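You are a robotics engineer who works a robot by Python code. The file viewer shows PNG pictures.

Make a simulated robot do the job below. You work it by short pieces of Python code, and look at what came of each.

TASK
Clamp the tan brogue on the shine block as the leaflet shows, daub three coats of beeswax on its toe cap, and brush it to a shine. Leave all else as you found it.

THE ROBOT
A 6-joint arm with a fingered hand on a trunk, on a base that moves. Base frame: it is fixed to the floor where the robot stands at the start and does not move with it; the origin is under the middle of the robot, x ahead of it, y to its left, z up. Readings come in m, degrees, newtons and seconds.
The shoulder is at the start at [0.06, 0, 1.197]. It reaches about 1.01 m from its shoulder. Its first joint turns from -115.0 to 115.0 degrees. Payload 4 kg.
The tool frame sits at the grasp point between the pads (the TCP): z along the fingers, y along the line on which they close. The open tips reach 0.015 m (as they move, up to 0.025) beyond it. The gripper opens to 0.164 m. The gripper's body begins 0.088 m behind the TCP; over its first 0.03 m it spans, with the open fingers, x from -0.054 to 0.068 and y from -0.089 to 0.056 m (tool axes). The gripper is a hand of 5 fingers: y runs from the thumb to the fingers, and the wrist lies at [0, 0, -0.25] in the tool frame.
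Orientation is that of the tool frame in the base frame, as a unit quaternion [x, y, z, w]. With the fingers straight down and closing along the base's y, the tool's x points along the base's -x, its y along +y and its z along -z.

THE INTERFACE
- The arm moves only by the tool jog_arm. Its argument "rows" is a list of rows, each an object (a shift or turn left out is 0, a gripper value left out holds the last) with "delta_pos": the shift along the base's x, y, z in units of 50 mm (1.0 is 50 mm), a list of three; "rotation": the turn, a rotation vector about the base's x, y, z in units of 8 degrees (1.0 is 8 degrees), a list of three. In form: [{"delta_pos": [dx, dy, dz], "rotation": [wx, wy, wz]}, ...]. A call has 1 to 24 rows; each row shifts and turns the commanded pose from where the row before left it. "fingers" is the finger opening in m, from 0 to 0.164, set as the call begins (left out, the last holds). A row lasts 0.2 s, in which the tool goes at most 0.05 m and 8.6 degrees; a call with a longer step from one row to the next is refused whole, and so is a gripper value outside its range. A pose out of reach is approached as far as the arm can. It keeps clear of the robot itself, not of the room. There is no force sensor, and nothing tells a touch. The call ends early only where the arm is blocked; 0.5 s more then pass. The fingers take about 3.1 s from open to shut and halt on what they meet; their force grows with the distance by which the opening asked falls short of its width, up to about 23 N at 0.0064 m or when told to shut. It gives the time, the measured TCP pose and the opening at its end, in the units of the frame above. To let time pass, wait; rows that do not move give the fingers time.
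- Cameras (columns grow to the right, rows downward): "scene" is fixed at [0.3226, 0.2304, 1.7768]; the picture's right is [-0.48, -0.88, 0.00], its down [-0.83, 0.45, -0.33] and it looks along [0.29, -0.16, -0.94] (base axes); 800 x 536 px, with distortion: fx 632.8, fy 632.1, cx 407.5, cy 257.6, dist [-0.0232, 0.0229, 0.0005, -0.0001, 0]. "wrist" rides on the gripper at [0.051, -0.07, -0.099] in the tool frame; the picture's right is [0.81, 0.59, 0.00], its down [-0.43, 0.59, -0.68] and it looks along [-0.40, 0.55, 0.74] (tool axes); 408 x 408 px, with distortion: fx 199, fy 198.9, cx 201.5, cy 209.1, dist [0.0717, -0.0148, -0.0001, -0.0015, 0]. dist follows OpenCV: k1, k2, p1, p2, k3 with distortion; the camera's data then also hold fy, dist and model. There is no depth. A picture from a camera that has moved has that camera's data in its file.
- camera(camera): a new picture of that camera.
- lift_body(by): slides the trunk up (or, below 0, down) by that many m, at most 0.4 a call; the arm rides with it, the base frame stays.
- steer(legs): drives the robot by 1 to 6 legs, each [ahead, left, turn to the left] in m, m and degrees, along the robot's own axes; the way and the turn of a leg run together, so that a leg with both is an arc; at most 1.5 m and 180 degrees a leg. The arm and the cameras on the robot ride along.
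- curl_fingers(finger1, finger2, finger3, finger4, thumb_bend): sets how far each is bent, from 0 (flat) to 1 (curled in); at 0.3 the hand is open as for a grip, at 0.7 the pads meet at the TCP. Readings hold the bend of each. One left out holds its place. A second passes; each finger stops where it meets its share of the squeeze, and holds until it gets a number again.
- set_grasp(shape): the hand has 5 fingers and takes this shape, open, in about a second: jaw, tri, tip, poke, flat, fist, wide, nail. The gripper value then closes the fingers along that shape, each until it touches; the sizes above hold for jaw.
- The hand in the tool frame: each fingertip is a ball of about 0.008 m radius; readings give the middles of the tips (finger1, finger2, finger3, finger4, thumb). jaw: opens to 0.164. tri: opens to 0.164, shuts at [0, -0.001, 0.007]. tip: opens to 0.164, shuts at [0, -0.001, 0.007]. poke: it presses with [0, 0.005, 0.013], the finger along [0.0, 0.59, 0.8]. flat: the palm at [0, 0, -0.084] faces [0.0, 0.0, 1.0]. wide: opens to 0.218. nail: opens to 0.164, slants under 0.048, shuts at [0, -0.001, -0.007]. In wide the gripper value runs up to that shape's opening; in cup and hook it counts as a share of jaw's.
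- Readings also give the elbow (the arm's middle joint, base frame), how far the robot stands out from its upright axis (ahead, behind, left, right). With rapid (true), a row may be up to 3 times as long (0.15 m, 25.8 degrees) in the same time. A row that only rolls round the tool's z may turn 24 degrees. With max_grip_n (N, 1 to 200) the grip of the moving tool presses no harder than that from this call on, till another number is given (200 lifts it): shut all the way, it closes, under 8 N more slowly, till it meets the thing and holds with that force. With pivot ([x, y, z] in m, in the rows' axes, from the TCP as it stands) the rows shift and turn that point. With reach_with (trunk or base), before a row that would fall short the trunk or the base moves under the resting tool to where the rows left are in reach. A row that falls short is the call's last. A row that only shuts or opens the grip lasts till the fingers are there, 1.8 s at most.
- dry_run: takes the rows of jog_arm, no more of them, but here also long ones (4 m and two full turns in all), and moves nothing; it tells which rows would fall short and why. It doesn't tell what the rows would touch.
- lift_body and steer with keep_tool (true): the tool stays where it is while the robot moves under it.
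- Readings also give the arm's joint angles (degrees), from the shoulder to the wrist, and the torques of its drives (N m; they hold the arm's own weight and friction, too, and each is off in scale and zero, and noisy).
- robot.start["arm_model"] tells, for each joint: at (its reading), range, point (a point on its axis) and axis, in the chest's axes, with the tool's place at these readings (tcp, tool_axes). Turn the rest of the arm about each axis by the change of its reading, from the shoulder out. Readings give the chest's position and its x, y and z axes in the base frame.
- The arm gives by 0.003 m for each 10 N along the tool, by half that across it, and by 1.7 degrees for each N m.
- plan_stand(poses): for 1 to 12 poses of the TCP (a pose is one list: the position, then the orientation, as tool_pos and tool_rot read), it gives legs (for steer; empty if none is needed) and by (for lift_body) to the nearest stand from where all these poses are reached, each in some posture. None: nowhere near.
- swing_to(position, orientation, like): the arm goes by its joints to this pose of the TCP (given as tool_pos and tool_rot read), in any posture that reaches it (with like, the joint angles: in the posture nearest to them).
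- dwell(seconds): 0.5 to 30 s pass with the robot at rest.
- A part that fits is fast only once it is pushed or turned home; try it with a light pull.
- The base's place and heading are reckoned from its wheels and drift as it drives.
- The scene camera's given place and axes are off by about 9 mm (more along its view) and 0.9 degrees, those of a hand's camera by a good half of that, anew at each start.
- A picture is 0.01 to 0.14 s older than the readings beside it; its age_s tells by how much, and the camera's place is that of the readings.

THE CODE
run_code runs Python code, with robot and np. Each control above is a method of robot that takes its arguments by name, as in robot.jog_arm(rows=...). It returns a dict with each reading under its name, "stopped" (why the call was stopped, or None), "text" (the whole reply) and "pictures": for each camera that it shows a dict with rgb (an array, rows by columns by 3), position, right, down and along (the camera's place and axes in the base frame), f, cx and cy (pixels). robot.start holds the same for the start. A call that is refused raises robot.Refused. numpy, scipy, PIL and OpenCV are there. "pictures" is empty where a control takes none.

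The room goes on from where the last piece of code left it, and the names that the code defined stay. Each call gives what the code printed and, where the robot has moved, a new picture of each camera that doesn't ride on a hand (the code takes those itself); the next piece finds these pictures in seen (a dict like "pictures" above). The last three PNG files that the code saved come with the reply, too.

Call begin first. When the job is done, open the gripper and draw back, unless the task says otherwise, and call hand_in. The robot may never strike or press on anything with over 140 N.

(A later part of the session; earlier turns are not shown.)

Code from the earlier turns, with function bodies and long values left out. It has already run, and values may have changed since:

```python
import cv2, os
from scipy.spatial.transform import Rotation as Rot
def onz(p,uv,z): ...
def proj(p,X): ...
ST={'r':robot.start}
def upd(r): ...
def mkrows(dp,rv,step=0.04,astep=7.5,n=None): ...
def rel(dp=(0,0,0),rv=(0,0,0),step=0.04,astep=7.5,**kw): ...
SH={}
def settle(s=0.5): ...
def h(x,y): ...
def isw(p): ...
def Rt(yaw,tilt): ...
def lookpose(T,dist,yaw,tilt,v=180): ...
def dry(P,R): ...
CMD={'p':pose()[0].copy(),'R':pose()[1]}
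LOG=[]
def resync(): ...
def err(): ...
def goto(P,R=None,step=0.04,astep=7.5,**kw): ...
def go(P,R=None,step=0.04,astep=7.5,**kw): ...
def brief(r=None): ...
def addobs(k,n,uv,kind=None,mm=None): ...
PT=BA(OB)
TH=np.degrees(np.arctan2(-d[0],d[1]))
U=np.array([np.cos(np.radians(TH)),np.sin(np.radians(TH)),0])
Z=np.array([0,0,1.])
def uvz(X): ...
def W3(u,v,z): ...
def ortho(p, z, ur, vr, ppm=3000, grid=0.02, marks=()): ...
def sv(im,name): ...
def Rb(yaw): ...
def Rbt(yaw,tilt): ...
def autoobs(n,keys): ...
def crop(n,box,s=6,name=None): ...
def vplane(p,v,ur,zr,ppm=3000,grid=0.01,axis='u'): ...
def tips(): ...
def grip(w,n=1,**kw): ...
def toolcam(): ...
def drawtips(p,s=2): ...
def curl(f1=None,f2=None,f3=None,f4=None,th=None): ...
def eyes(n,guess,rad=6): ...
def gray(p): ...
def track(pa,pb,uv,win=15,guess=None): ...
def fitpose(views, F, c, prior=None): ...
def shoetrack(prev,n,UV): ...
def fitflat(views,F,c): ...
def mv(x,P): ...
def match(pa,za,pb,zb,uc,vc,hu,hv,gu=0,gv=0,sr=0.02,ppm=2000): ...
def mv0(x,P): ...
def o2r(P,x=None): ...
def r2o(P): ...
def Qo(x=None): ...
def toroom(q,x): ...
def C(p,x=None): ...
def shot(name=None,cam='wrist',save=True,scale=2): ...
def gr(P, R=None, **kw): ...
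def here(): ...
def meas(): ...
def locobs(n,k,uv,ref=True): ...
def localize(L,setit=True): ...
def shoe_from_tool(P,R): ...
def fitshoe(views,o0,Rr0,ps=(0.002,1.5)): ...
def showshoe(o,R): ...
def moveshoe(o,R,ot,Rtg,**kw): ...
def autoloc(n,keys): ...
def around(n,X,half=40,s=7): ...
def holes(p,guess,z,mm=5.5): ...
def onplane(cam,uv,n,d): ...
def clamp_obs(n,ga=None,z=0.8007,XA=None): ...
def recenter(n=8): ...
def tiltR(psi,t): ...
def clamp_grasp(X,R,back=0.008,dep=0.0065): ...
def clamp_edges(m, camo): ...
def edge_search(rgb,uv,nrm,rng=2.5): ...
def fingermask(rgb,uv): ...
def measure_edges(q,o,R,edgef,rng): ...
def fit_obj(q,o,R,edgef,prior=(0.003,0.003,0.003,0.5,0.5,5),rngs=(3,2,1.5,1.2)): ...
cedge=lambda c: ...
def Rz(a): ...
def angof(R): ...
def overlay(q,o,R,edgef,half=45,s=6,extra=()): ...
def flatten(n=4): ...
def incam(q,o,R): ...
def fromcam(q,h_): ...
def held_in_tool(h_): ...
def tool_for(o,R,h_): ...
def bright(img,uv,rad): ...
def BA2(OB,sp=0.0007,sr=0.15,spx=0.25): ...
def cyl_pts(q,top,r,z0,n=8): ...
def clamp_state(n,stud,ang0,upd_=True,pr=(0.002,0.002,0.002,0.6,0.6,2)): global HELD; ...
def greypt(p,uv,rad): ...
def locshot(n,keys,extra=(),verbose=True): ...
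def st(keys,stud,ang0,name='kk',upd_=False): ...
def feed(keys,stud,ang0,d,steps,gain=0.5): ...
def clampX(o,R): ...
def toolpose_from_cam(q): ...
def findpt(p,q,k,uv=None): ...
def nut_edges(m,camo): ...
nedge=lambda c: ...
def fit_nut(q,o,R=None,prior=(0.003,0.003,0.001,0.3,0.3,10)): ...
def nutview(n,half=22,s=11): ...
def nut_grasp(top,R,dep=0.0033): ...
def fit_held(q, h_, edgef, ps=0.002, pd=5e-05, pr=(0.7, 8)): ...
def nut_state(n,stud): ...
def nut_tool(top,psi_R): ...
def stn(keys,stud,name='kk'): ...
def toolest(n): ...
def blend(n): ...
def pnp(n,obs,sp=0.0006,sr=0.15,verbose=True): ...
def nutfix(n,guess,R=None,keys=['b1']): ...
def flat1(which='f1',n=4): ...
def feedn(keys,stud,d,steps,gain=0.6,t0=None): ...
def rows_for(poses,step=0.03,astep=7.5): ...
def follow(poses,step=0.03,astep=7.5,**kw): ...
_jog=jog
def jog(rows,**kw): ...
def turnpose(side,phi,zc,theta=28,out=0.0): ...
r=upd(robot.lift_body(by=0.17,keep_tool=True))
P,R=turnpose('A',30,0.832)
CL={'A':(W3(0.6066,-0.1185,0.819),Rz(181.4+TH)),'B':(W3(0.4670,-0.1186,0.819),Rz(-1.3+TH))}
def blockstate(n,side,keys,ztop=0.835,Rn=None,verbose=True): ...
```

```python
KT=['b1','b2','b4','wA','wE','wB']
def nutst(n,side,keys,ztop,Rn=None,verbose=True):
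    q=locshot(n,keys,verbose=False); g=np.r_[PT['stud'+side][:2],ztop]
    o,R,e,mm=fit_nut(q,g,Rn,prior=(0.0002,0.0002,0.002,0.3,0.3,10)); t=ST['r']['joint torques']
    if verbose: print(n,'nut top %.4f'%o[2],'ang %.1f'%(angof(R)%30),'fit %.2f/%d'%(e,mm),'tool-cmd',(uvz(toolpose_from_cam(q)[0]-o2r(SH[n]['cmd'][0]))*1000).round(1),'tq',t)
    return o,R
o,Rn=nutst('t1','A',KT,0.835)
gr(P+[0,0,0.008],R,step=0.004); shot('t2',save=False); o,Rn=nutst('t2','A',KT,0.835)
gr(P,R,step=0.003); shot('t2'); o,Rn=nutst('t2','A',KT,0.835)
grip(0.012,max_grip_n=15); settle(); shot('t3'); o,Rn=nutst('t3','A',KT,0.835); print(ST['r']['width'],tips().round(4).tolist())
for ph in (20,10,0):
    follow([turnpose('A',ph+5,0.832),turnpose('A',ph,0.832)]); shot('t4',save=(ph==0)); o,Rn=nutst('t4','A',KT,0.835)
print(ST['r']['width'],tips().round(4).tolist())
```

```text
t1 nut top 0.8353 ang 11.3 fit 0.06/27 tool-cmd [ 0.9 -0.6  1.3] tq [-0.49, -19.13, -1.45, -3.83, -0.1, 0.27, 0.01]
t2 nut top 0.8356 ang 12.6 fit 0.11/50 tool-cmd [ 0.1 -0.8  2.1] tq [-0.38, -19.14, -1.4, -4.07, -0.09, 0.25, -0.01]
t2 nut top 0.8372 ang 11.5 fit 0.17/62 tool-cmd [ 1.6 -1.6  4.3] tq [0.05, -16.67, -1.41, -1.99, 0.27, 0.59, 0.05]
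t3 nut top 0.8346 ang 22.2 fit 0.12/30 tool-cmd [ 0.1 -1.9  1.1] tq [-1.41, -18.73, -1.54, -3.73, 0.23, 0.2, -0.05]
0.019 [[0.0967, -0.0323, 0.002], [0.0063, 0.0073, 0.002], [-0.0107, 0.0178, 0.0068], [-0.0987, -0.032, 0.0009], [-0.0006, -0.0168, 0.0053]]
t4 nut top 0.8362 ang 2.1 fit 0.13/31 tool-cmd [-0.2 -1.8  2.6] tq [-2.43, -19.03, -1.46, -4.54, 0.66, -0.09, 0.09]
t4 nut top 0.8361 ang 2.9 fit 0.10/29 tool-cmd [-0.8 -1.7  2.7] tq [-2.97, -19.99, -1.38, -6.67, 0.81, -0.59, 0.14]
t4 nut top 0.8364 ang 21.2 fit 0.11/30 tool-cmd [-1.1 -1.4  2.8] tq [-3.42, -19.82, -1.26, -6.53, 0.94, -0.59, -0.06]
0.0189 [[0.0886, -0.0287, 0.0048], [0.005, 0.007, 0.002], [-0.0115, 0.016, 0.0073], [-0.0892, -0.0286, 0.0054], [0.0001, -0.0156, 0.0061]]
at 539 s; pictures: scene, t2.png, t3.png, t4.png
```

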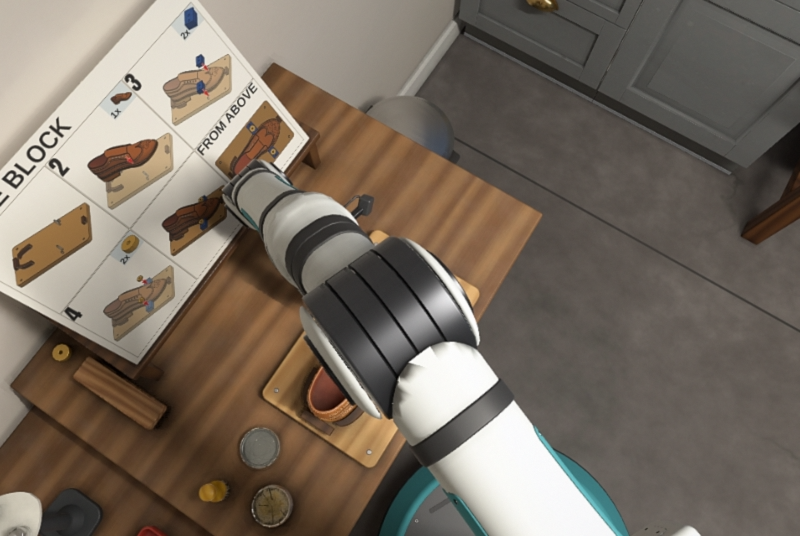

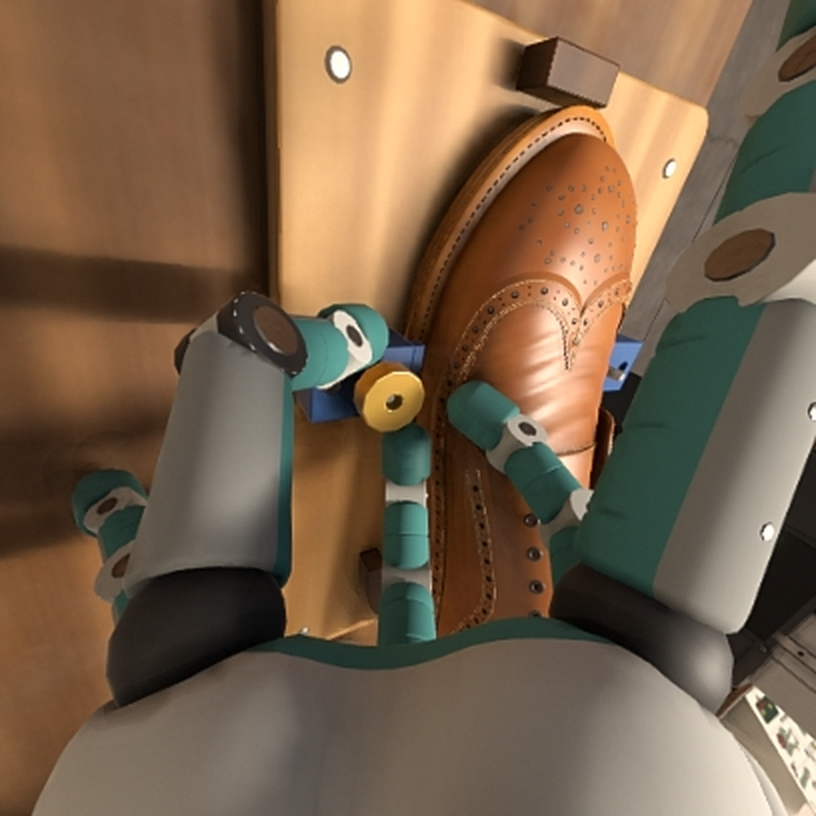

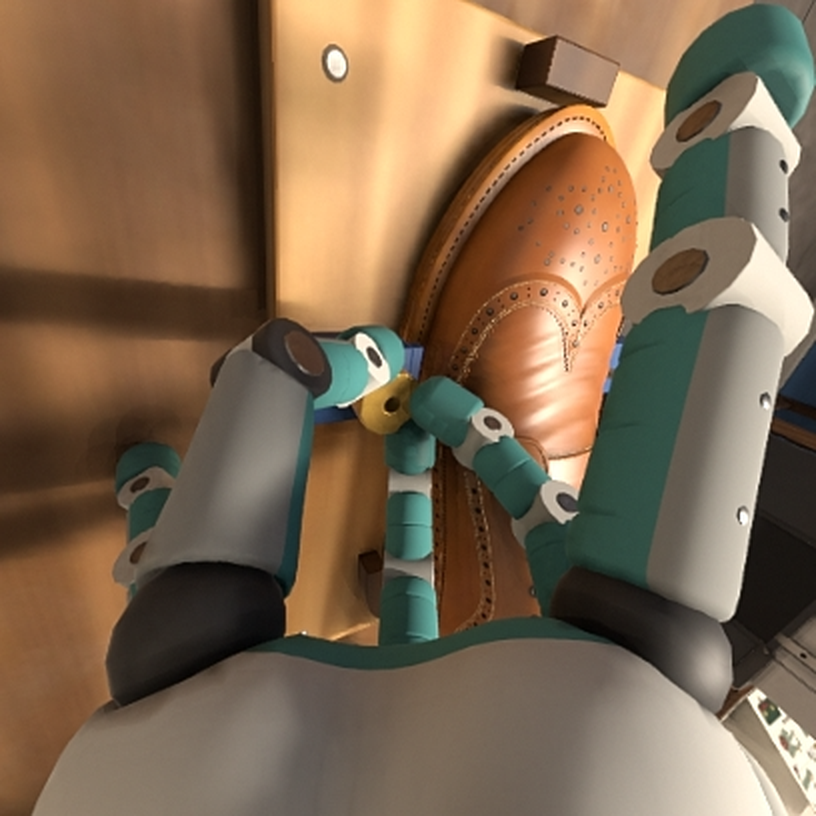

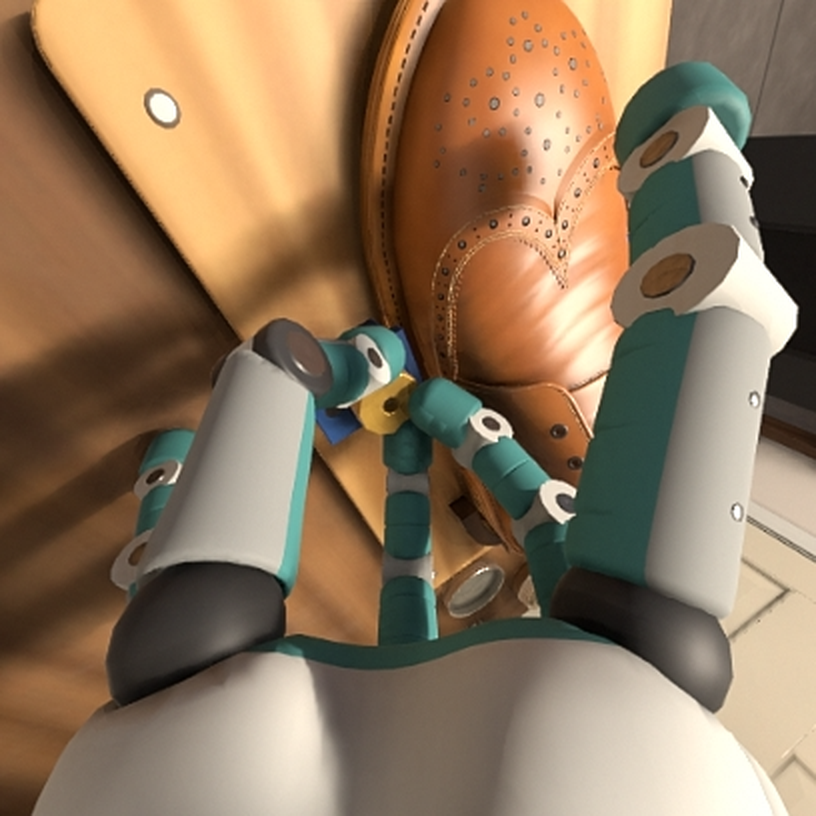

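```python
for ph in (-15,-30):
    follow([turnpose('A',ph+10,0.832),turnpose('A',ph+5,0.832),turnpose('A',ph,0.832)]); shot('t4',save=False); o,Rn=nutst('t4','A',KT,0.835)
grip(0.033); settle(); shot('t5'); o,Rn=nutst('t5','A',KT,0.835); print(tips().round(4).tolist())
gr(*turnpose('A',0,0.834),step=0.003,astep=6); shot('t6'); o,Rn=nutst('t6','A',KT,0.835)
```

```text
t4 nut top 0.8359 ang 5.5 fit 0.18/31 tool-cmd [-1.7 -0.7  2. ] tq [-2.9, -20.15, -1.61, -7.29, 1.01, -1.22, 0.08]
t4 nut top 0.8360 ang 19.9 fit 0.22/30 tool-cmd [-1.6 -0.7  2.1] tq [-0.51, -20.67, -1.33, -9.14, 0.17, -1.83, 0.04]
t5 nut top 0.8375 ang 16.4 fit 0.19/62 tool-cmd [ 2.2 -2.3  2.7] tq [-0.44, -19.28, -1.29, -5.03, 0.2, 0.33, -0.02]
[[0.1136, -0.0374, -0.0113], [0.015, 0.0197, 0.006], [-0.0144, 0.0199, 0.0072], [-0.1114, -0.0369, -0.0101], [-0.0002, -0.0246, 0.0064]]
t6 nut top 0.8366 ang 16.4 fit 0.14/60 tool-cmd [ 1.3 -0.5  1.9] tq [-0.18, -18.97, -1.5, -4.04, -0.01, 0.42, 0.02]
at 545 s; pictures: scene, t5.png, t6.png
```

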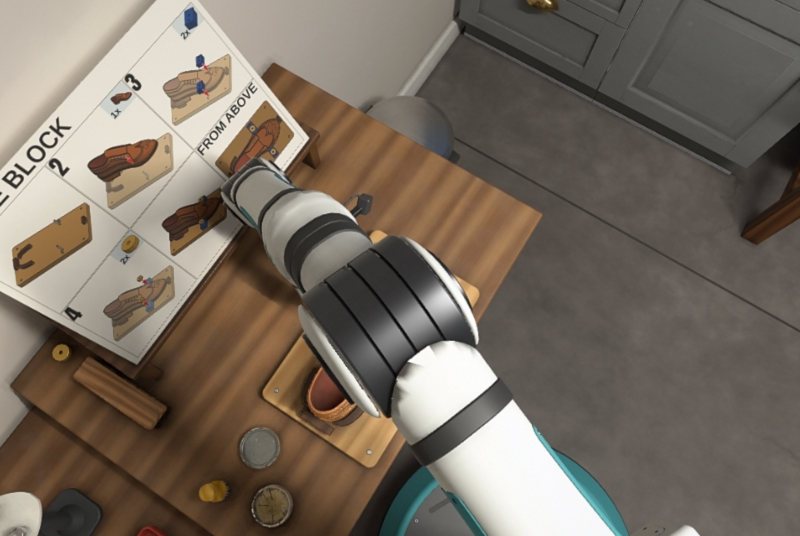

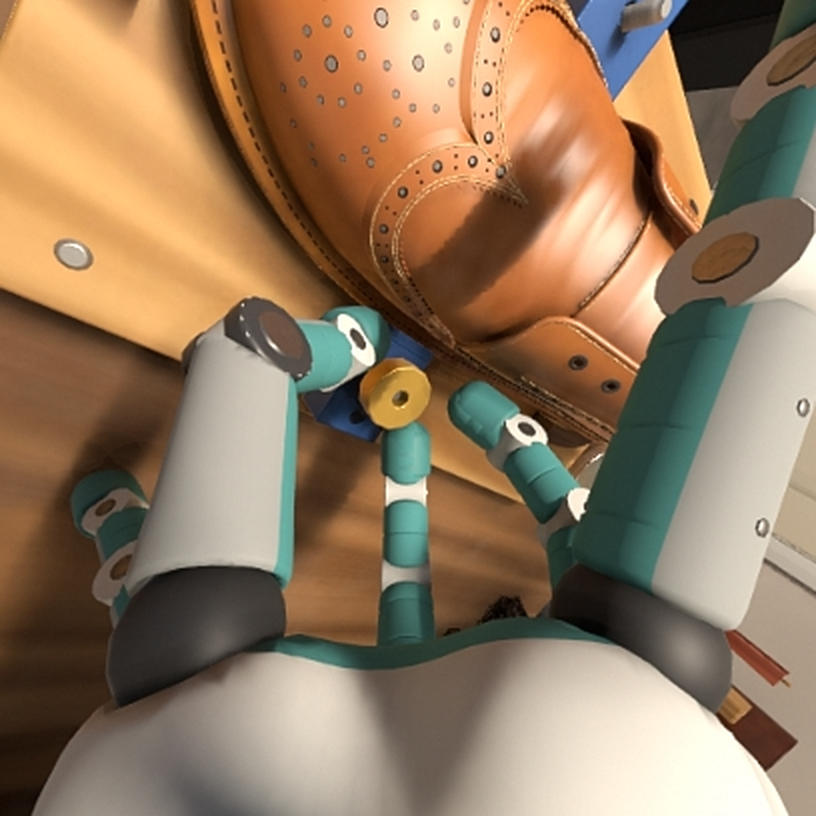

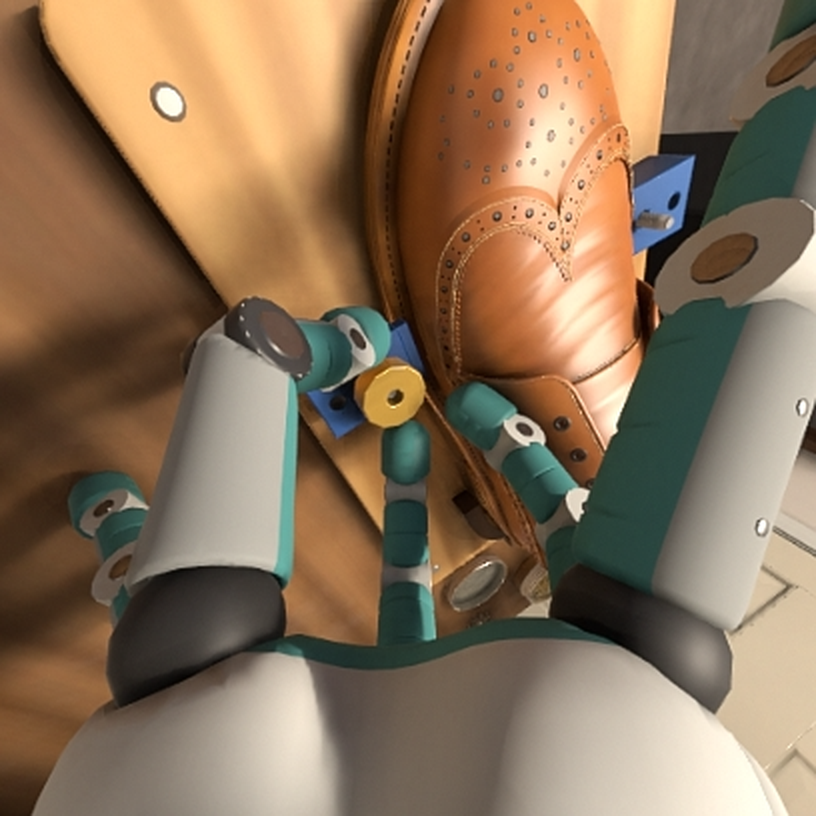

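```python
PT['cA']=CL['A'][0]+CL['A'][1].apply([-0.018,0,0]); PT['cB']=CL['B'][0]+CL['B'][1].apply([-0.018,0,0])
KT=['b1','b2','cA','cB']
for n in ['r8','r9','t2','t5','t6']:
    q=locshot(n,KT+['b4']); o,Rn=nutst(n,'A',KT,0.835); print('   shoe marks',[(uvz(onz(q,findpt(SH[n],q,k),PT[k][2])[0]-PT[k])*1000).round(1)[:2].tolist() for k in ['wA','wE']])
sv(np.hstack([around(n,W3(0.6064,-0.1185,0.83),28,9) for n in ['r8','t2','t6']]),'o')
```

```text
lost b2
 lost cB
 lost b4
 pnp [-1.9  0.7  0.9] [-0.03 -0.03  0.09] res [0.11 0.36]
r8 nut top 0.8372 ang 10.5 fit 0.16/61 tool-cmd [-0.9  1.1  0.6] tq [-0.18, -18.97, -1.5, -4.04, -0.01, 0.42, 0.02]
   shoe marks [[-0.6, 0.2], [-0.6, 0.2]]
 lost b2
 pnp [ 1.6  1.  -0.6] [ 0.18  0.01 -0.85] res [0.26 0.19 0.2  0.5 ]
r9 nut top 0.8361 ang 9.2 fit 0.15/67 tool-cmd [-0.7  0.5  0.4] tq [-0.18, -18.97, -1.5, -4.04, -0.01, 0.42, 0.02]
   shoe marks [[nan, nan], [nan, nan]]
 lost cA
 lost cB
 lost b4
 pnp [-0.4  0.4  0.7] [-0.15  0.04 -0.08] res [0.1  0.13]
t2 nut top 0.8352 ang 9.3 fit 0.16/62 tool-cmd [ 1.5 -1.6  2.3] tq [-0.18, -18.97, -1.5, -4.04, -0.01, 0.42, 0.02]
   shoe marks [[1.9, -0.2], [nan, nan]]
 lost b2
 lost cB
 pnp [1.5 0.3 1.5] [ 0.8   0.25 -0.44] res [0.3  0.8  0.45]
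t5 nut top 0.8351 ang 18.1 fit 0.16/59 tool-cmd [ 1.9 -1.9  0.4] tq [-0.18, -18.97, -1.5, -4.04, -0.01, 0.42, 0.02]
   shoe marks [[0.4, -0.2], [0.5, -0.1]]
 lost b2
 lost cA
 lost b4
 pnp [-0.8  0.4  0.4] [-0.02  0.03  0.03] res [0.09 0.07]
t6 nut top 0.8356 ang 16.2 fit 0.14/60 tool-cmd [ 1.5 -0.6  1. ] tq [-0.18, -18.97, -1.5, -4.04, -0.01, 0.42, 0.02]
   shoe marks [[0.7, -0.4], [1.1, -0.5]]
at 545 s; pictures: o.png
```

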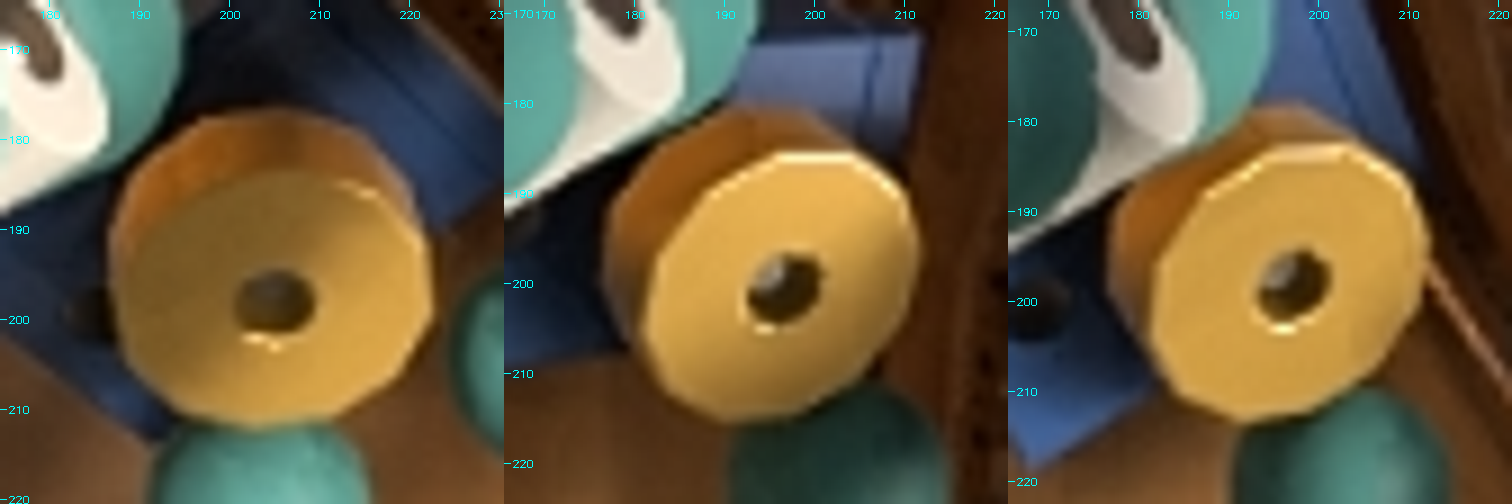

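```python
def arc(side,a,b,zc,dstep=6,out=0):
    n=max(1,int(np.ceil(abs(b-a)/dstep))); return [turnpose(side,a+(b-a)*(i+1)/n,zc,out=out) for i in range(n)]
PH={'v':0}
def stroke(side,a,b,zc,force=15,wopen=0.033,keys=None,look=True):
    follow(arc(side,PH['v'],a,zc,7),astep=8)
    grip(0.012,max_grip_n=force)
    follow(arc(side,a,b,zc,6),astep=8); t=ST['r']['joint torques']; e=err()
    grip(wopen); PH['v']=b
    print('  end tq',t,'err',e[0].round(1),e[1].round(1))
    if look:
        follow(arc(side,b,0,zc,7),astep=8); PH['v']=0; settle(); shot('t7',save=False); return nutst('t7',side,keys,zc+0.003)
def tile(n,side): 
    q=C(n); uv=proj(q,np.r_[PT['stud'+side][:2],0.833])[0]; x,y=int(uv[0]),int(uv[1])-3; return crop(n,(x-26,y-26,x+26,y+26),5)
ims=[]
for i in range(6):
    stroke('A',18,-36,0.831,keys=KT); ims.append(tile('t7','A'))
sv(np.hstack(ims),'o')
```

```text
end tq [-1.04, -20.41, -1.66, -7.78, 0.75, -0.81, 0.01] err [ 0.1 -1.8 -0.2] [ 0.1  0.2 -0.4]
t7 nut top 0.8356 ang 4.5 fit 0.16/58 tool-cmd [ 2.6 -0.9  1.5] tq [-0.4, -19.5, -1.25, -4.73, 0.03, 0.29, 0.01]
  end tq [-1.66, -20.11, -1.37, -7.4, 0.82, -0.57, 0.01] err [ 0.3 -0.6  1.9] [ 0.1  0.5 -0.4]
t7 nut top 0.8380 ang 16.9 fit 0.13/61 tool-cmd [ 4.7 -0.8  2.7] tq [0.24, -18.58, -1.4, -3.28, -0.19, 0.57, -0.03]
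  end tq [-1.95, -20.36, -1.59, -6.43, 1.01, -0.43, 0.09] err [ 1.  -1.4  1.6] [-0.1  0.  -0.2]
t7 nut top 0.8343 ang 0.7 fit 0.17/59 tool-cmd [ 1.6 -1.1 -0.6] tq [-0.48, -18.88, -1.29, -4.33, -0.04, 0.51, 0.01]
  end tq [-3.08, -20.57, -1.43, -6.74, 1.41, -0.42, -0.11] err [-0.1 -0.9  1.3] [ 0.   0.1 -0.3]
t7 nut top 0.8353 ang 24.2 fit 0.16/58 tool-cmd [ 1.8 -0.7  1.3] tq [-0.46, -19.24, -1.74, -3.96, -0.01, 0.41, 0.04]
  end tq [-2.16, -19.45, -1.25, -4.56, 1.25, 0.07, 0.01] err [ 0.6 -3.4  1.6] [-0.1  0.4  0. ]
t7 nut top 0.8350 ang 5.0 fit 0.15/58 tool-cmd [ 1.8 -0.9  1. ] tq [0.11, -18.83, -1.39, -3.62, -0.08, 0.46, 0.04]
  end tq [-2.04, -19.2, -1.62, -6.77, 0.96, -0.67, 0.08] err [ 0.2 -0.4  1.6] [-0.3  0.3 -0.1]
t7 nut top 0.8337 ang 23.6 fit 0.16/59 tool-cmd [ 0.9 -1.4 -0.5] tq [-0.27, -18.79, -1.32, -4.19, -0.08, 0.54, 0.03]
at 594 s; pictures: scene, o.png
```

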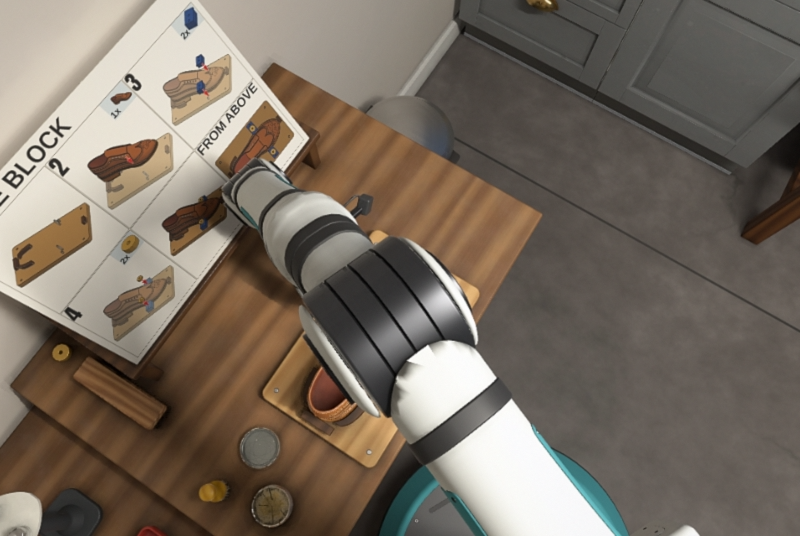

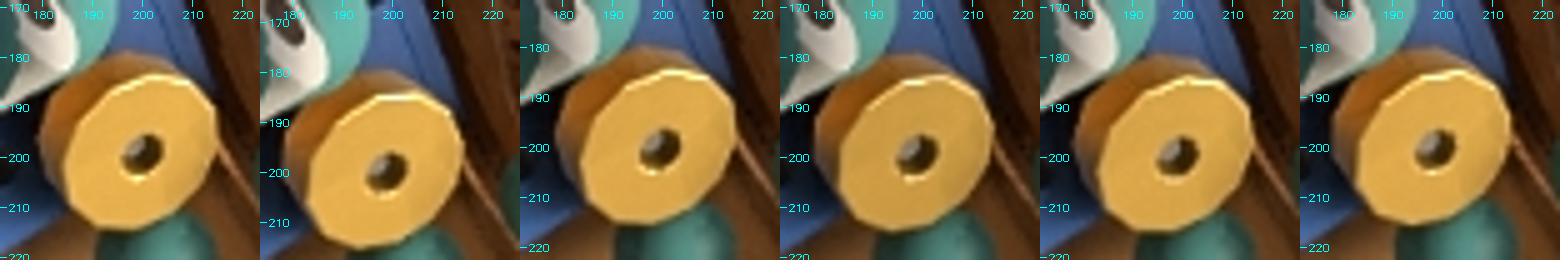

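```python
CMD['p']=CMD['p']+W3(0.0014,-0.0009,0.0008)
ims=[]
for i in range(12):
    lk=(i%2==1); stroke('A',15,-42,0.8305,keys=KT,look=lk)
    if lk: ims.append(tile('t7','A'))
sv(np.hstack(ims),'o')
```

```text
end tq [-1.46, -17.94, -1.4, -3.58, 0.39, -0.05, 0.1] err [-1.9  0.3  2.8] [-0.  -0.3 -0.3]
  end tq [-0.54, -20.41, -1.5, -7.82, 0.7, -0.59, 0.02] err [-1.1 -0.7  0.6] [ 0.   0.4 -0. ]
t7 nut top 0.8329 ang 1.0 fit 0.19/59 tool-cmd [ 0.2 -0.2 -0.5] tq [0.74, -17.63, -1.08, -2.05, -0.42, 0.77, -0.07]
  end tq [0.41, -18.83, -1.27, -5.99, 0.17, -0.49, 0.08] err [-0.5 -1.1 -0.3] [-0.2  0.1 -0. ]
  end tq [1.27, -19.69, -1.48, -5.64, -0.31, -0.21, 0.14] err [-1.  -1.5  1.1] [ 0.2  0.4 -0.3]
t7 nut top 0.8344 ang 10.9 fit 0.14/59 tool-cmd [ 0.6 -0.5  1.2] tq [1.27, -17.43, -1.49, -1.6, -0.44, 0.81, -0.14]
  end tq [1.08, -17.6, -1.28, -4.03, -0.21, -0.07, 0.1] err [-2.7 -2.4  1. ] [ 0.1  0.4 -0.3]
  end tq [1.65, -19.26, -1.61, -6.5, -0.54, -0.38, 0.17] err [-1.4 -1.3 -0.1] [-0.1  0.  -0.5]
t7 nut top 0.8339 ang 8.4 fit 0.19/58 tool-cmd [ 0.1 -1.2  0.9] tq [0.84, -17.29, -1.53, -1.61, -0.55, 0.82, -0.14]
  end tq [2.05, -21.62, -1.51, -9.47, -0.49, -1.05, 0.21] err [-3.2  0.4  1.2] [-0.1  0.5 -0. ]
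  end tq [2.79, -20.47, -1.42, -6.88, -0.99, -0.85, 0.14] err [-3.  -2.2 -0.7] [0.2 0.  0. ]
t7 nut top 0.8337 ang 22.0 fit 0.15/57 tool-cmd [-1.  -1.9  2.3] tq [1.35, -16.98, -1.52, -1.05, -0.61, 0.91, -0.13]
  end tq [1.6, -20.32, -1.29, -8.45, -0.24, -1.08, 0.14] err [-2.8 -1.5  0.8] [ 0.1  0.3 -0.1]
  end tq [1.16, -19.95, -1.34, -8.19, -0.21, -1.28, 0.1] err [-5.1 -2.5  1.2] [-0.1  0.5  0.1]
t7 nut top 0.8341 ang 15.9 fit 0.16/59 tool-cmd [-0.8 -2.   0.7] tq [0.98, -17.19, -1.38, -0.95, -0.39, 0.98, -0.12]
  end tq [2.59, -21.27, -1.26, -9.32, -0.48, -1.27, 0.21] err [-4.2 -2.1 -1.6] [ 0.1  0.5 -0.5]
  end tq [1.41, -21.4, -1.7, -10.29, -0.19, -1.76, 0.17] err [-6.1 -3.7  0.2] [-0.   0.7 -0.1]
t7 nut top 0.8331 ang 16.2 fit 0.15/59 tool-cmd [-1.2 -3.4  2.1] tq [0.97, -18.0, -1.63, -1.55, -0.59, 0.99, -0.13]
at 692 s; pictures: scene, o.png
```

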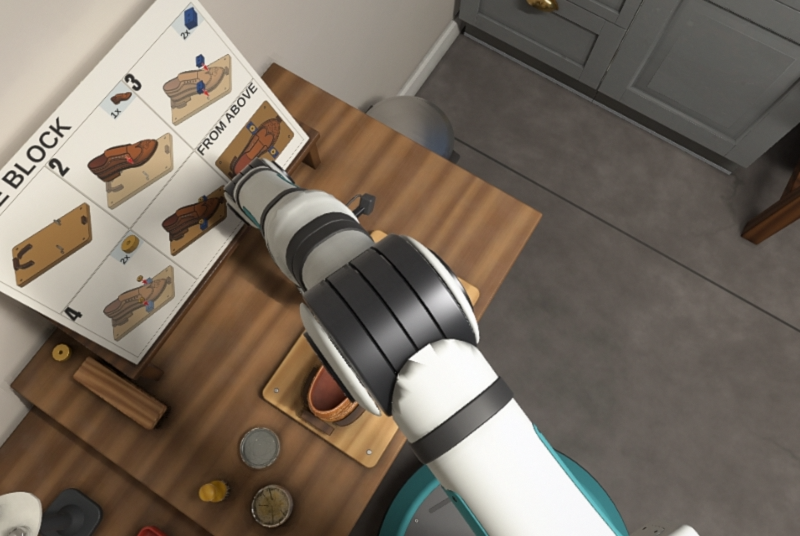

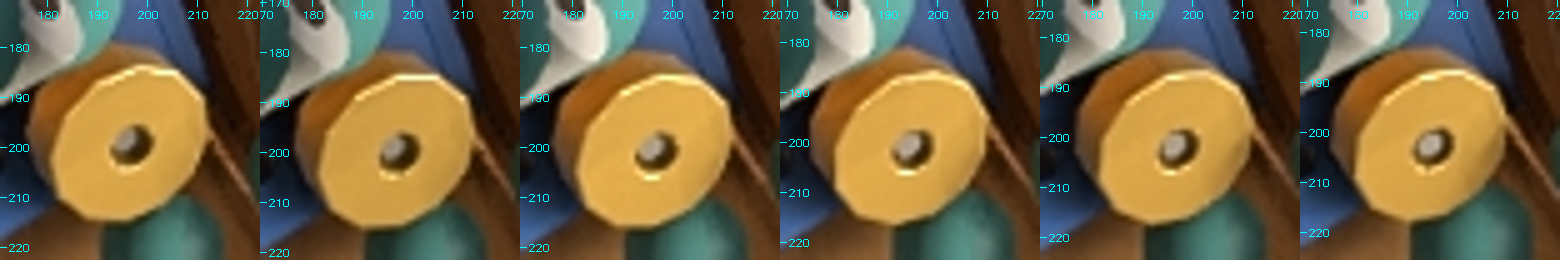

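```python
shot('t8'); print(tips().round(4).tolist())
P,R=turnpose('A',0,0.8305); gr(P+W3(0.004,0,0.012),R,step=0.003); shot('t9'); o,Rn=nutst('t9','A',KT,0.833); brief()
q=C('t9'); print('   shoe marks',[(uvz(onz(q,findpt(SH['t9'],q,k),PT[k][2])[0]-PT[k])*1000).round(1)[:2].tolist() for k in ['wA','wE']])
for i in range(3):
    gr(P+W3(0.004+0.002*(i%2),0,0.016+0.003*i),R,step=0.003); shot('t10',save=False); o,Rn=nutst('t10','A',KT,0.833); brief()
```

```text
[[0.112, -0.0354, -0.0104], [0.0122, 0.0182, 0.005], [-0.0136, 0.0203, 0.0071], [-0.1085, -0.0346, -0.0068], [-0.0002, -0.024, 0.0061]]
t9 nut top 0.8333 ang 16.2 fit 0.16/49 tool-cmd [-3.  -3.8  1. ] tq [-0.16, -17.65, -1.57, -3.61, 0.26, 0.49, 0.04]
t 693.8 pos [0.5894 0.1818 0.8524] yaw 44.4 err [-1.6 -4.5  1.8] [-0.2  0.2 -0.1] w 0.0347 j [-7.2, 75.9, 0.0, 64.9, -10.6, 66.1, -122.2] 
   shoe marks [[0.0, -0.3], [nan, nan]]
t10 nut top 0.8333 ang 16.6 fit 0.12/43 tool-cmd [-3.2 -3.   0.5] tq [-0.34, -19.02, -1.25, -5.03, -0.01, 0.29, 0.01]
t 695.1 pos [0.5885 0.1814 0.8544] yaw 44.1 err [-2.5 -4.9 -0.2] [-0.2  0.2 -0.4] w 0.034 j [-7.2, 75.3, 0.0, 65.5, -10.5, 66.0, -122.1] 
t10 nut top 0.8331 ang 16.5 fit 0.14/44 tool-cmd [-2.7 -2.8  1. ] tq [-0.49, -19.12, -1.4, -4.61, -0.02, 0.3, 0.03]
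t 696.3 pos [0.5921 0.1838 0.8593] yaw 44.1 err [-0.6 -3.4  1.7] [-0.2  0.2 -0.4] w 0.034 j [-7.3, 75.1, 0.0, 65.3, -10.4, 66.4, -122.1] 
t10 nut top 0.8330 ang 18.3 fit 0.12/37 tool-cmd [-3.1 -3.3 -0.1] tq [-0.57, -18.99, -1.38, -4.59, -0.03, 0.3, 0.0]
t 697.4 pos [0.5904 0.1818 0.8607] yaw 44.1 err [-0.6 -4.5  0.1] [-0.2  0.2 -0.4] w 0.034 j [-7.2, 74.5, 0.0, 66.1, -10.5, 66.1, -122.1]
at 697 s; pictures: scene, t8.png, t9.png
```

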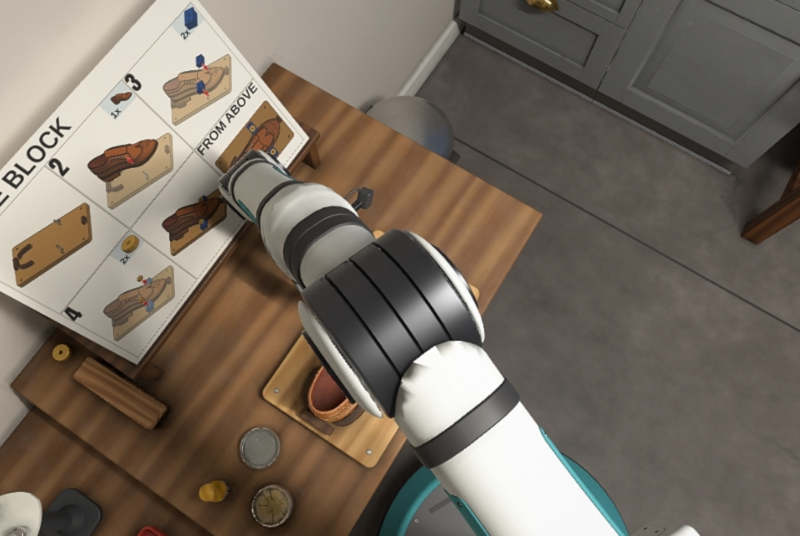

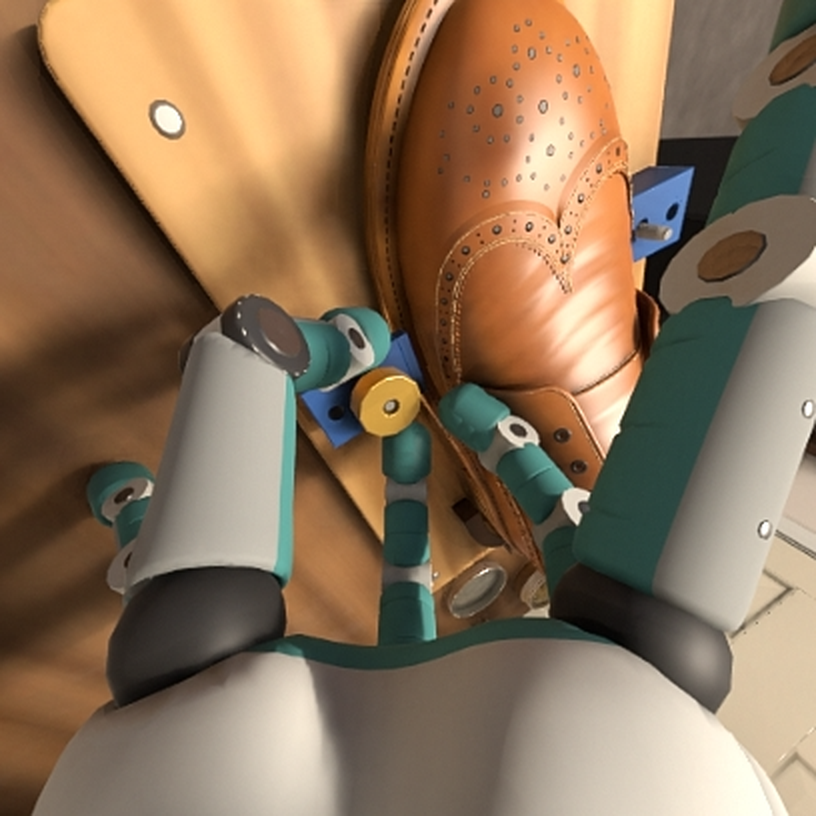

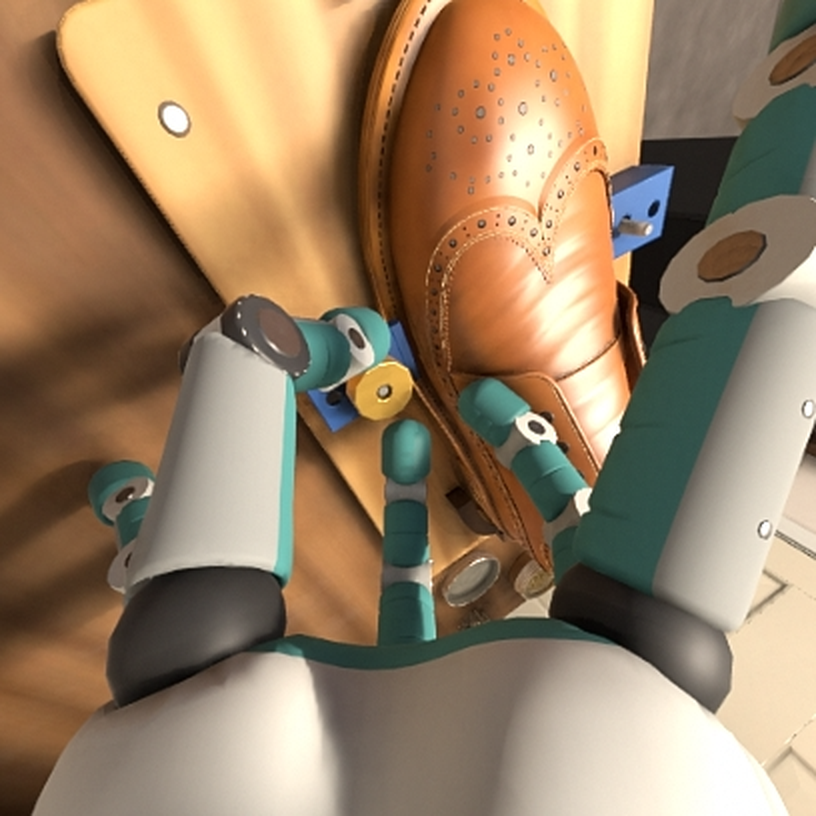

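```python
CMD['p']=CMD['p']+W3(-0.003,-0.0031,0.0004)
gr(*turnpose('A',0,0.8305,out=0.02)); shot('t8',save=False); o,R=nutst('t8','A',KT,0.833)
gr(*turnpose('A',0,0.8305),step=0.01); shot('t8',save=False); o,R=nutst('t8','A',KT,0.833); brief()
sv(np.array(tile('t8','A')),'tl')
```

```text
t8 nut top 0.8330 ang 16.8 fit 0.18/38 tool-cmd [-0.9 -0.5  1. ] tq [-0.46, -19.64, -1.45, -4.53, -0.02, 0.28, -0.03]
t8 nut top 0.8330 ang 15.9 fit 0.15/58 tool-cmd [-0.2 -0.6  1.5] tq [0.08, -16.95, -1.32, -1.91, -0.01, 0.59, -0.02]
t 699.9 pos [0.5879 0.1837 0.8402] yaw 44.1 err [ 0.5 -0.7  1.6] [-0.1  0.3 -0.4] w 0.0337 j [-7.4, 77.2, 0.0, 64.2, -10.4, 65.6, -121.9]
at 700 s; pictures: scene, tl.png
```

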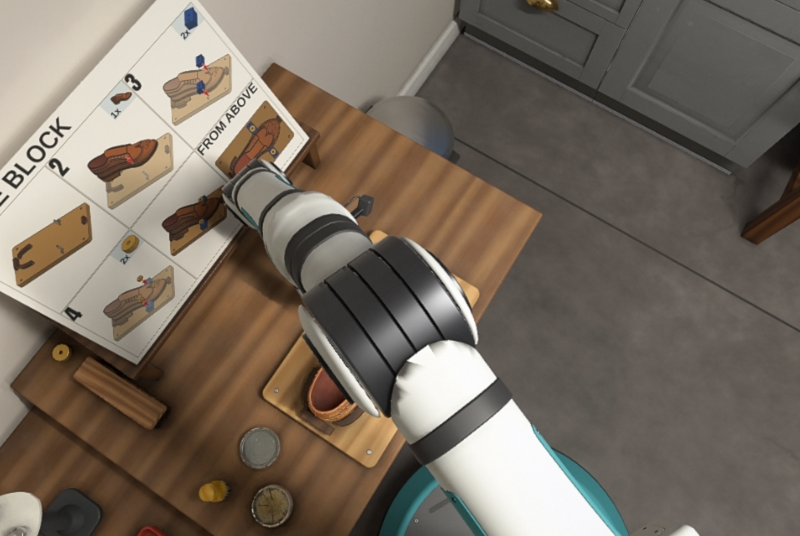

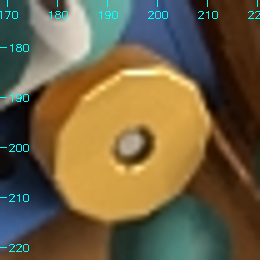

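```python
sv(cv2.resize(SH['t8']['rgb'],None,fx=2.5,fy=2.5,interpolation=cv2.INTER_CUBIC),'w')
print(tips())
p,R=meas()
print(ST['r'].keys())
print(ST['r']['text'])
```

```text
[[ 0.112  -0.0354 -0.0104]
 [ 0.0133  0.0177  0.0046]
 [-0.015   0.0199  0.0066]
 [-0.1085 -0.0346 -0.0068]
 [-0.0002 -0.024   0.0061]]
dict_keys(['stopped', 'text', 't', 'tool_pos', 'tool_rot', 'width', 'shape', 'bend', 'fingertips', 'joint angles', 'joint torques', 'elbow', 'trunk travel left (down, up)', 'robot x, y, heading', 'stands out', 'chest position', 'chest axes', 'pictures'])
t: 699.9
tool_pos: [0.5879, 0.1837, 0.8402]
tool_rot: [-0.38, 0.892, -0.021, -0.244]
width: 0.0337
shape: tip
bend: [0.0, 0.64, 0.62, 0.09, 0.62]
fingertips: [[0.112, -0.0354, -0.0104], [0.0133, 0.0177, 0.0046], [-0.015, 0.0199, 0.0066], [-0.1085, -0.0346, -0.0068], [-0.0002, -0.024, 0.0061]]
joint angles: [-7.4, 77.2, 0.0, 64.2, -10.4, 65.6, -121.9]
joint torques: [0.08, -16.95, -1.32, -1.91, -0.01, 0.59, -0.02]
elbow: [0.4102, 0.1987, 1.3526]
trunk travel left (down, up): [-0.845, 0.145]
robot x, y, heading: [-0.0006, 0.1558, 0.6]
stands out: [0.753, 0.308, 0.308, 0.308]
chest position: [0.0026, 0.1552, 1.3136]
chest axes: [[1.0, 0.0051, -0.0025], [-0.0051, 1.0, -0.0013], [0.0025, 0.0013, 1.0]]
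at 700 s; pictures: w.png
```

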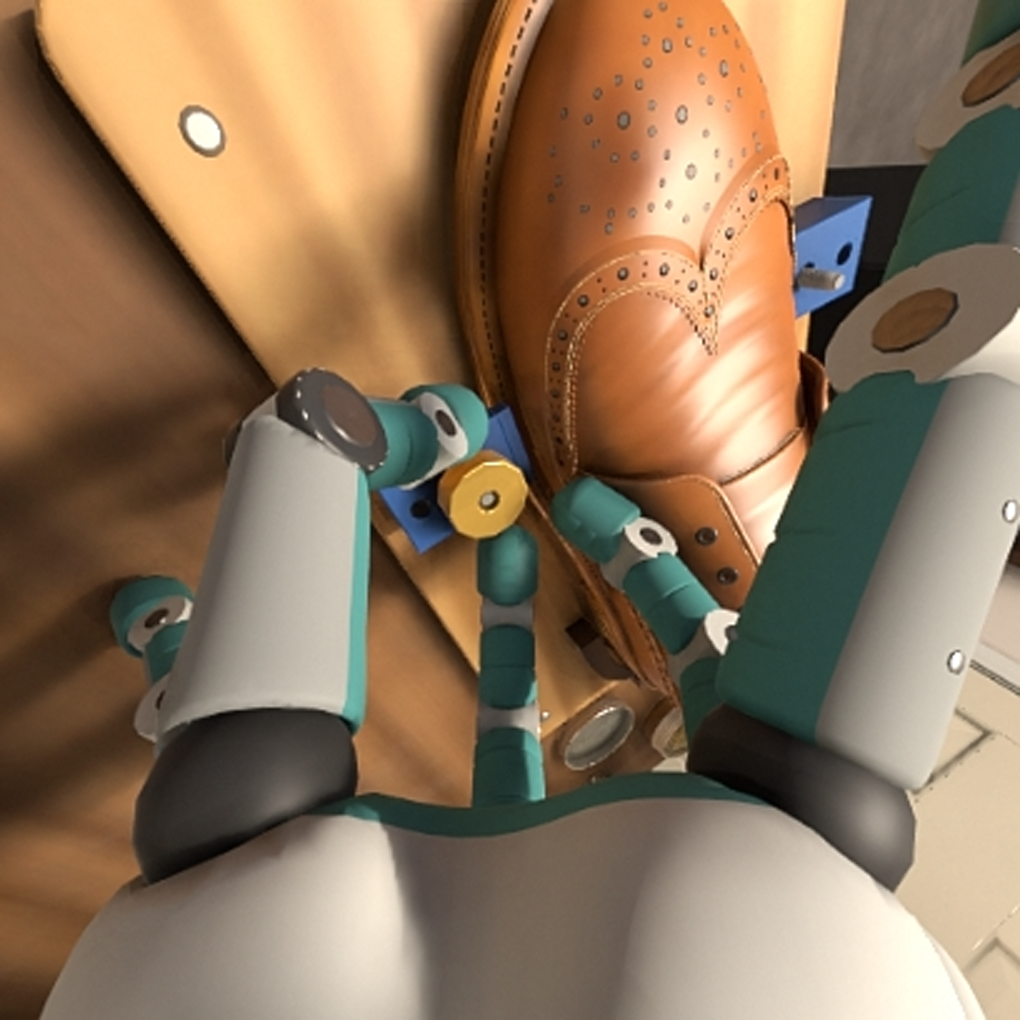

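```python
CMD['p']=CMD['p']-W3(0.0008,0.0,0.0)
tl=[]
for i in range(4):
    o,R=stroke('A',15,-42,0.8303,wopen=0.031,keys=KT); tl.append(np.array(tile('t7','A')))
sv(np.hstack(tl),'tl')
```

```text
end tq [-1.52, -19.93, -1.41, -6.88, 0.03, -0.26, 0.05] err [ 0.5 -0.5  0.5] [ 0.3  0.1 -0.5]
t7 nut top 0.8342 ang 15.9 fit 0.12/60 tool-cmd [ 2.  -0.4  0.7] tq [0.31, -17.91, -1.29, -3.09, -0.23, 0.6, -0.07]
  end tq [0.71, -19.49, -1.66, -6.35, 0.04, -0.42, 0.1] err [-0.7 -0.4 -0.1] [-0.2  0.2 -0.4]
t7 nut top 0.8330 ang 24.4 fit 0.14/56 tool-cmd [ 1.  -1.2  0.5] tq [0.32, -18.15, -1.31, -2.53, -0.24, 0.53, -0.08]
  end tq [-0.08, -19.82, -1.46, -5.78, 0.12, -0.13, 0.02] err [-0.9 -0.6  0.2] [ 0.3 -0.1 -0.6]
t7 nut top 0.8331 ang 3.6 fit 0.14/55 tool-cmd [ 0.4 -1.8  1. ] tq [0.32, -18.38, -1.52, -3.19, -0.21, 0.56, -0.01]
  end tq [1.04, -18.88, -1.48, -5.49, -0.22, 0.09, 0.07] err [ 0.1 -2.3  0.6] [ 0.2  0.1 -0.7]
t7 nut top 0.8327 ang 15.4 fit 0.13/58 tool-cmd [ 0.1 -1.5  1.2] tq [0.47, -17.94, -1.19, -2.28, -0.35, 0.57, -0.06]
at 734 s; pictures: scene, tl.png
```

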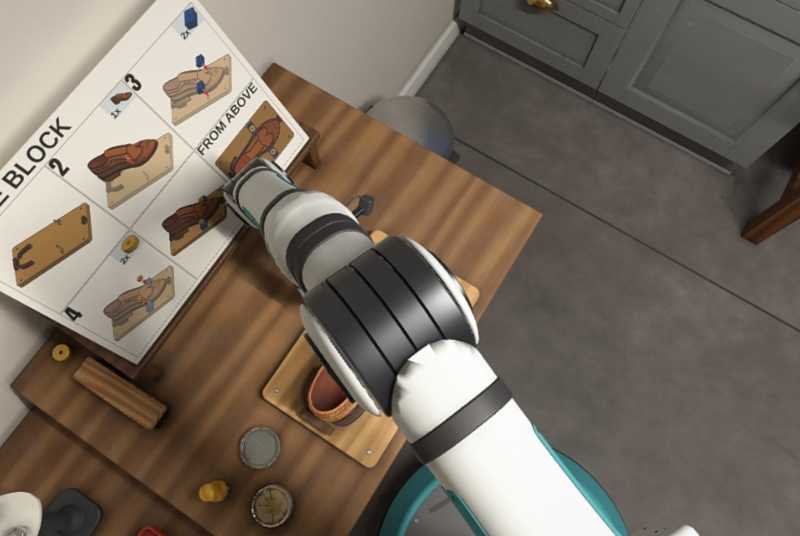

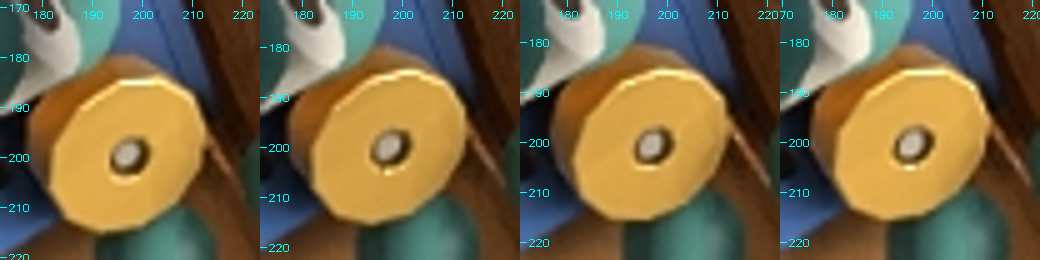

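```python
def drift(n,target=(0.0008,0,0),gain=0.5,zg=0.0):
    q=C(n); d=uvz(toolpose_from_cam(q)[0]-o2r(SH[n]['cmd'][0]))-np.array(target); d=np.clip(d,-0.002,0.002)
    CMD['p']=CMD['p']+W3(gain*d[0],gain*d[1],zg*d[2])
drift('t7')
tl=[]
for i in range(6):
    o,R=stroke('A',15,-42,0.8300,wopen=0.031,keys=KT); tl.append(np.array(tile('t7','A'))); drift('t7')
sv(np.hstack(tl),'tl')
```

```text
end tq [0.58, -19.54, -1.47, -7.07, -0.09, -0.9, 0.14] err [-1.8 -0.2  0.3] [-0.1  0.6 -0.4]
t7 nut top 0.8324 ang 19.8 fit 0.15/58 tool-cmd [ 0.2 -1.2  0.6] tq [0.38, -17.53, -1.45, -2.63, -0.26, 0.69, -0.06]
  end tq [1.03, -18.56, -1.36, -4.98, -0.25, -0.14, -0.01] err [-0.1 -0.3 -0. ] [-0.3 -0.1 -0.4]
t7 nut top 0.8325 ang 23.5 fit 0.12/59 tool-cmd [ 0.7 -0.6  0.1] tq [1.01, -16.89, -1.3, -2.15, -0.39, 0.88, -0.14]
  end tq [0.98, -18.48, -1.33, -5.31, -0.32, -0.02, 0.04] err [-0.6 -1.6  1. ] [ 0.   0.2 -0.5]
t7 nut top 0.8347 ang 25.3 fit 0.13/56 tool-cmd [1.  0.1 2.8] tq [0.91, -16.94, -1.49, -2.24, -0.32, 0.9, -0.16]
  end tq [1.58, -18.58, -1.36, -4.98, -0.52, -0.18, 0.25] err [-1.9 -1.2  0.9] [-0.2 -0.1 -0.4]
t7 nut top 0.8322 ang 7.4 fit 0.16/57 tool-cmd [ 0.1 -1.2  0.3] tq [0.65, -16.67, -1.38, -1.67, -0.42, 0.95, -0.18]
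  end tq [1.26, -19.9, -1.4, -6.61, 0.12, -0.54, 0.31] err [-1.6 -0.2 -0.5] [-0.   0.5 -0.1]
t7 nut top 0.8320 ang 15.5 fit 0.09/50 tool-cmd [-0.4  0.5  1.8] tq [0.67, -17.09, -1.37, -2.03, -0.38, 0.89, -0.14]
  end tq [0.41, -20.02, -1.24, -5.97, 0.26, -0.34, 0.04] err [-0.9 -1.  -0.8] [ 0.1  0.3 -0.5]
t7 nut top 0.8319 ang 8.9 fit 0.12/53 tool-cmd [-0.2 -0.8  1.5] tq [0.6, -16.89, -1.5, -1.72, -0.43, 0.86, -0.15]
at 784 s; pictures: scene, tl.png
```

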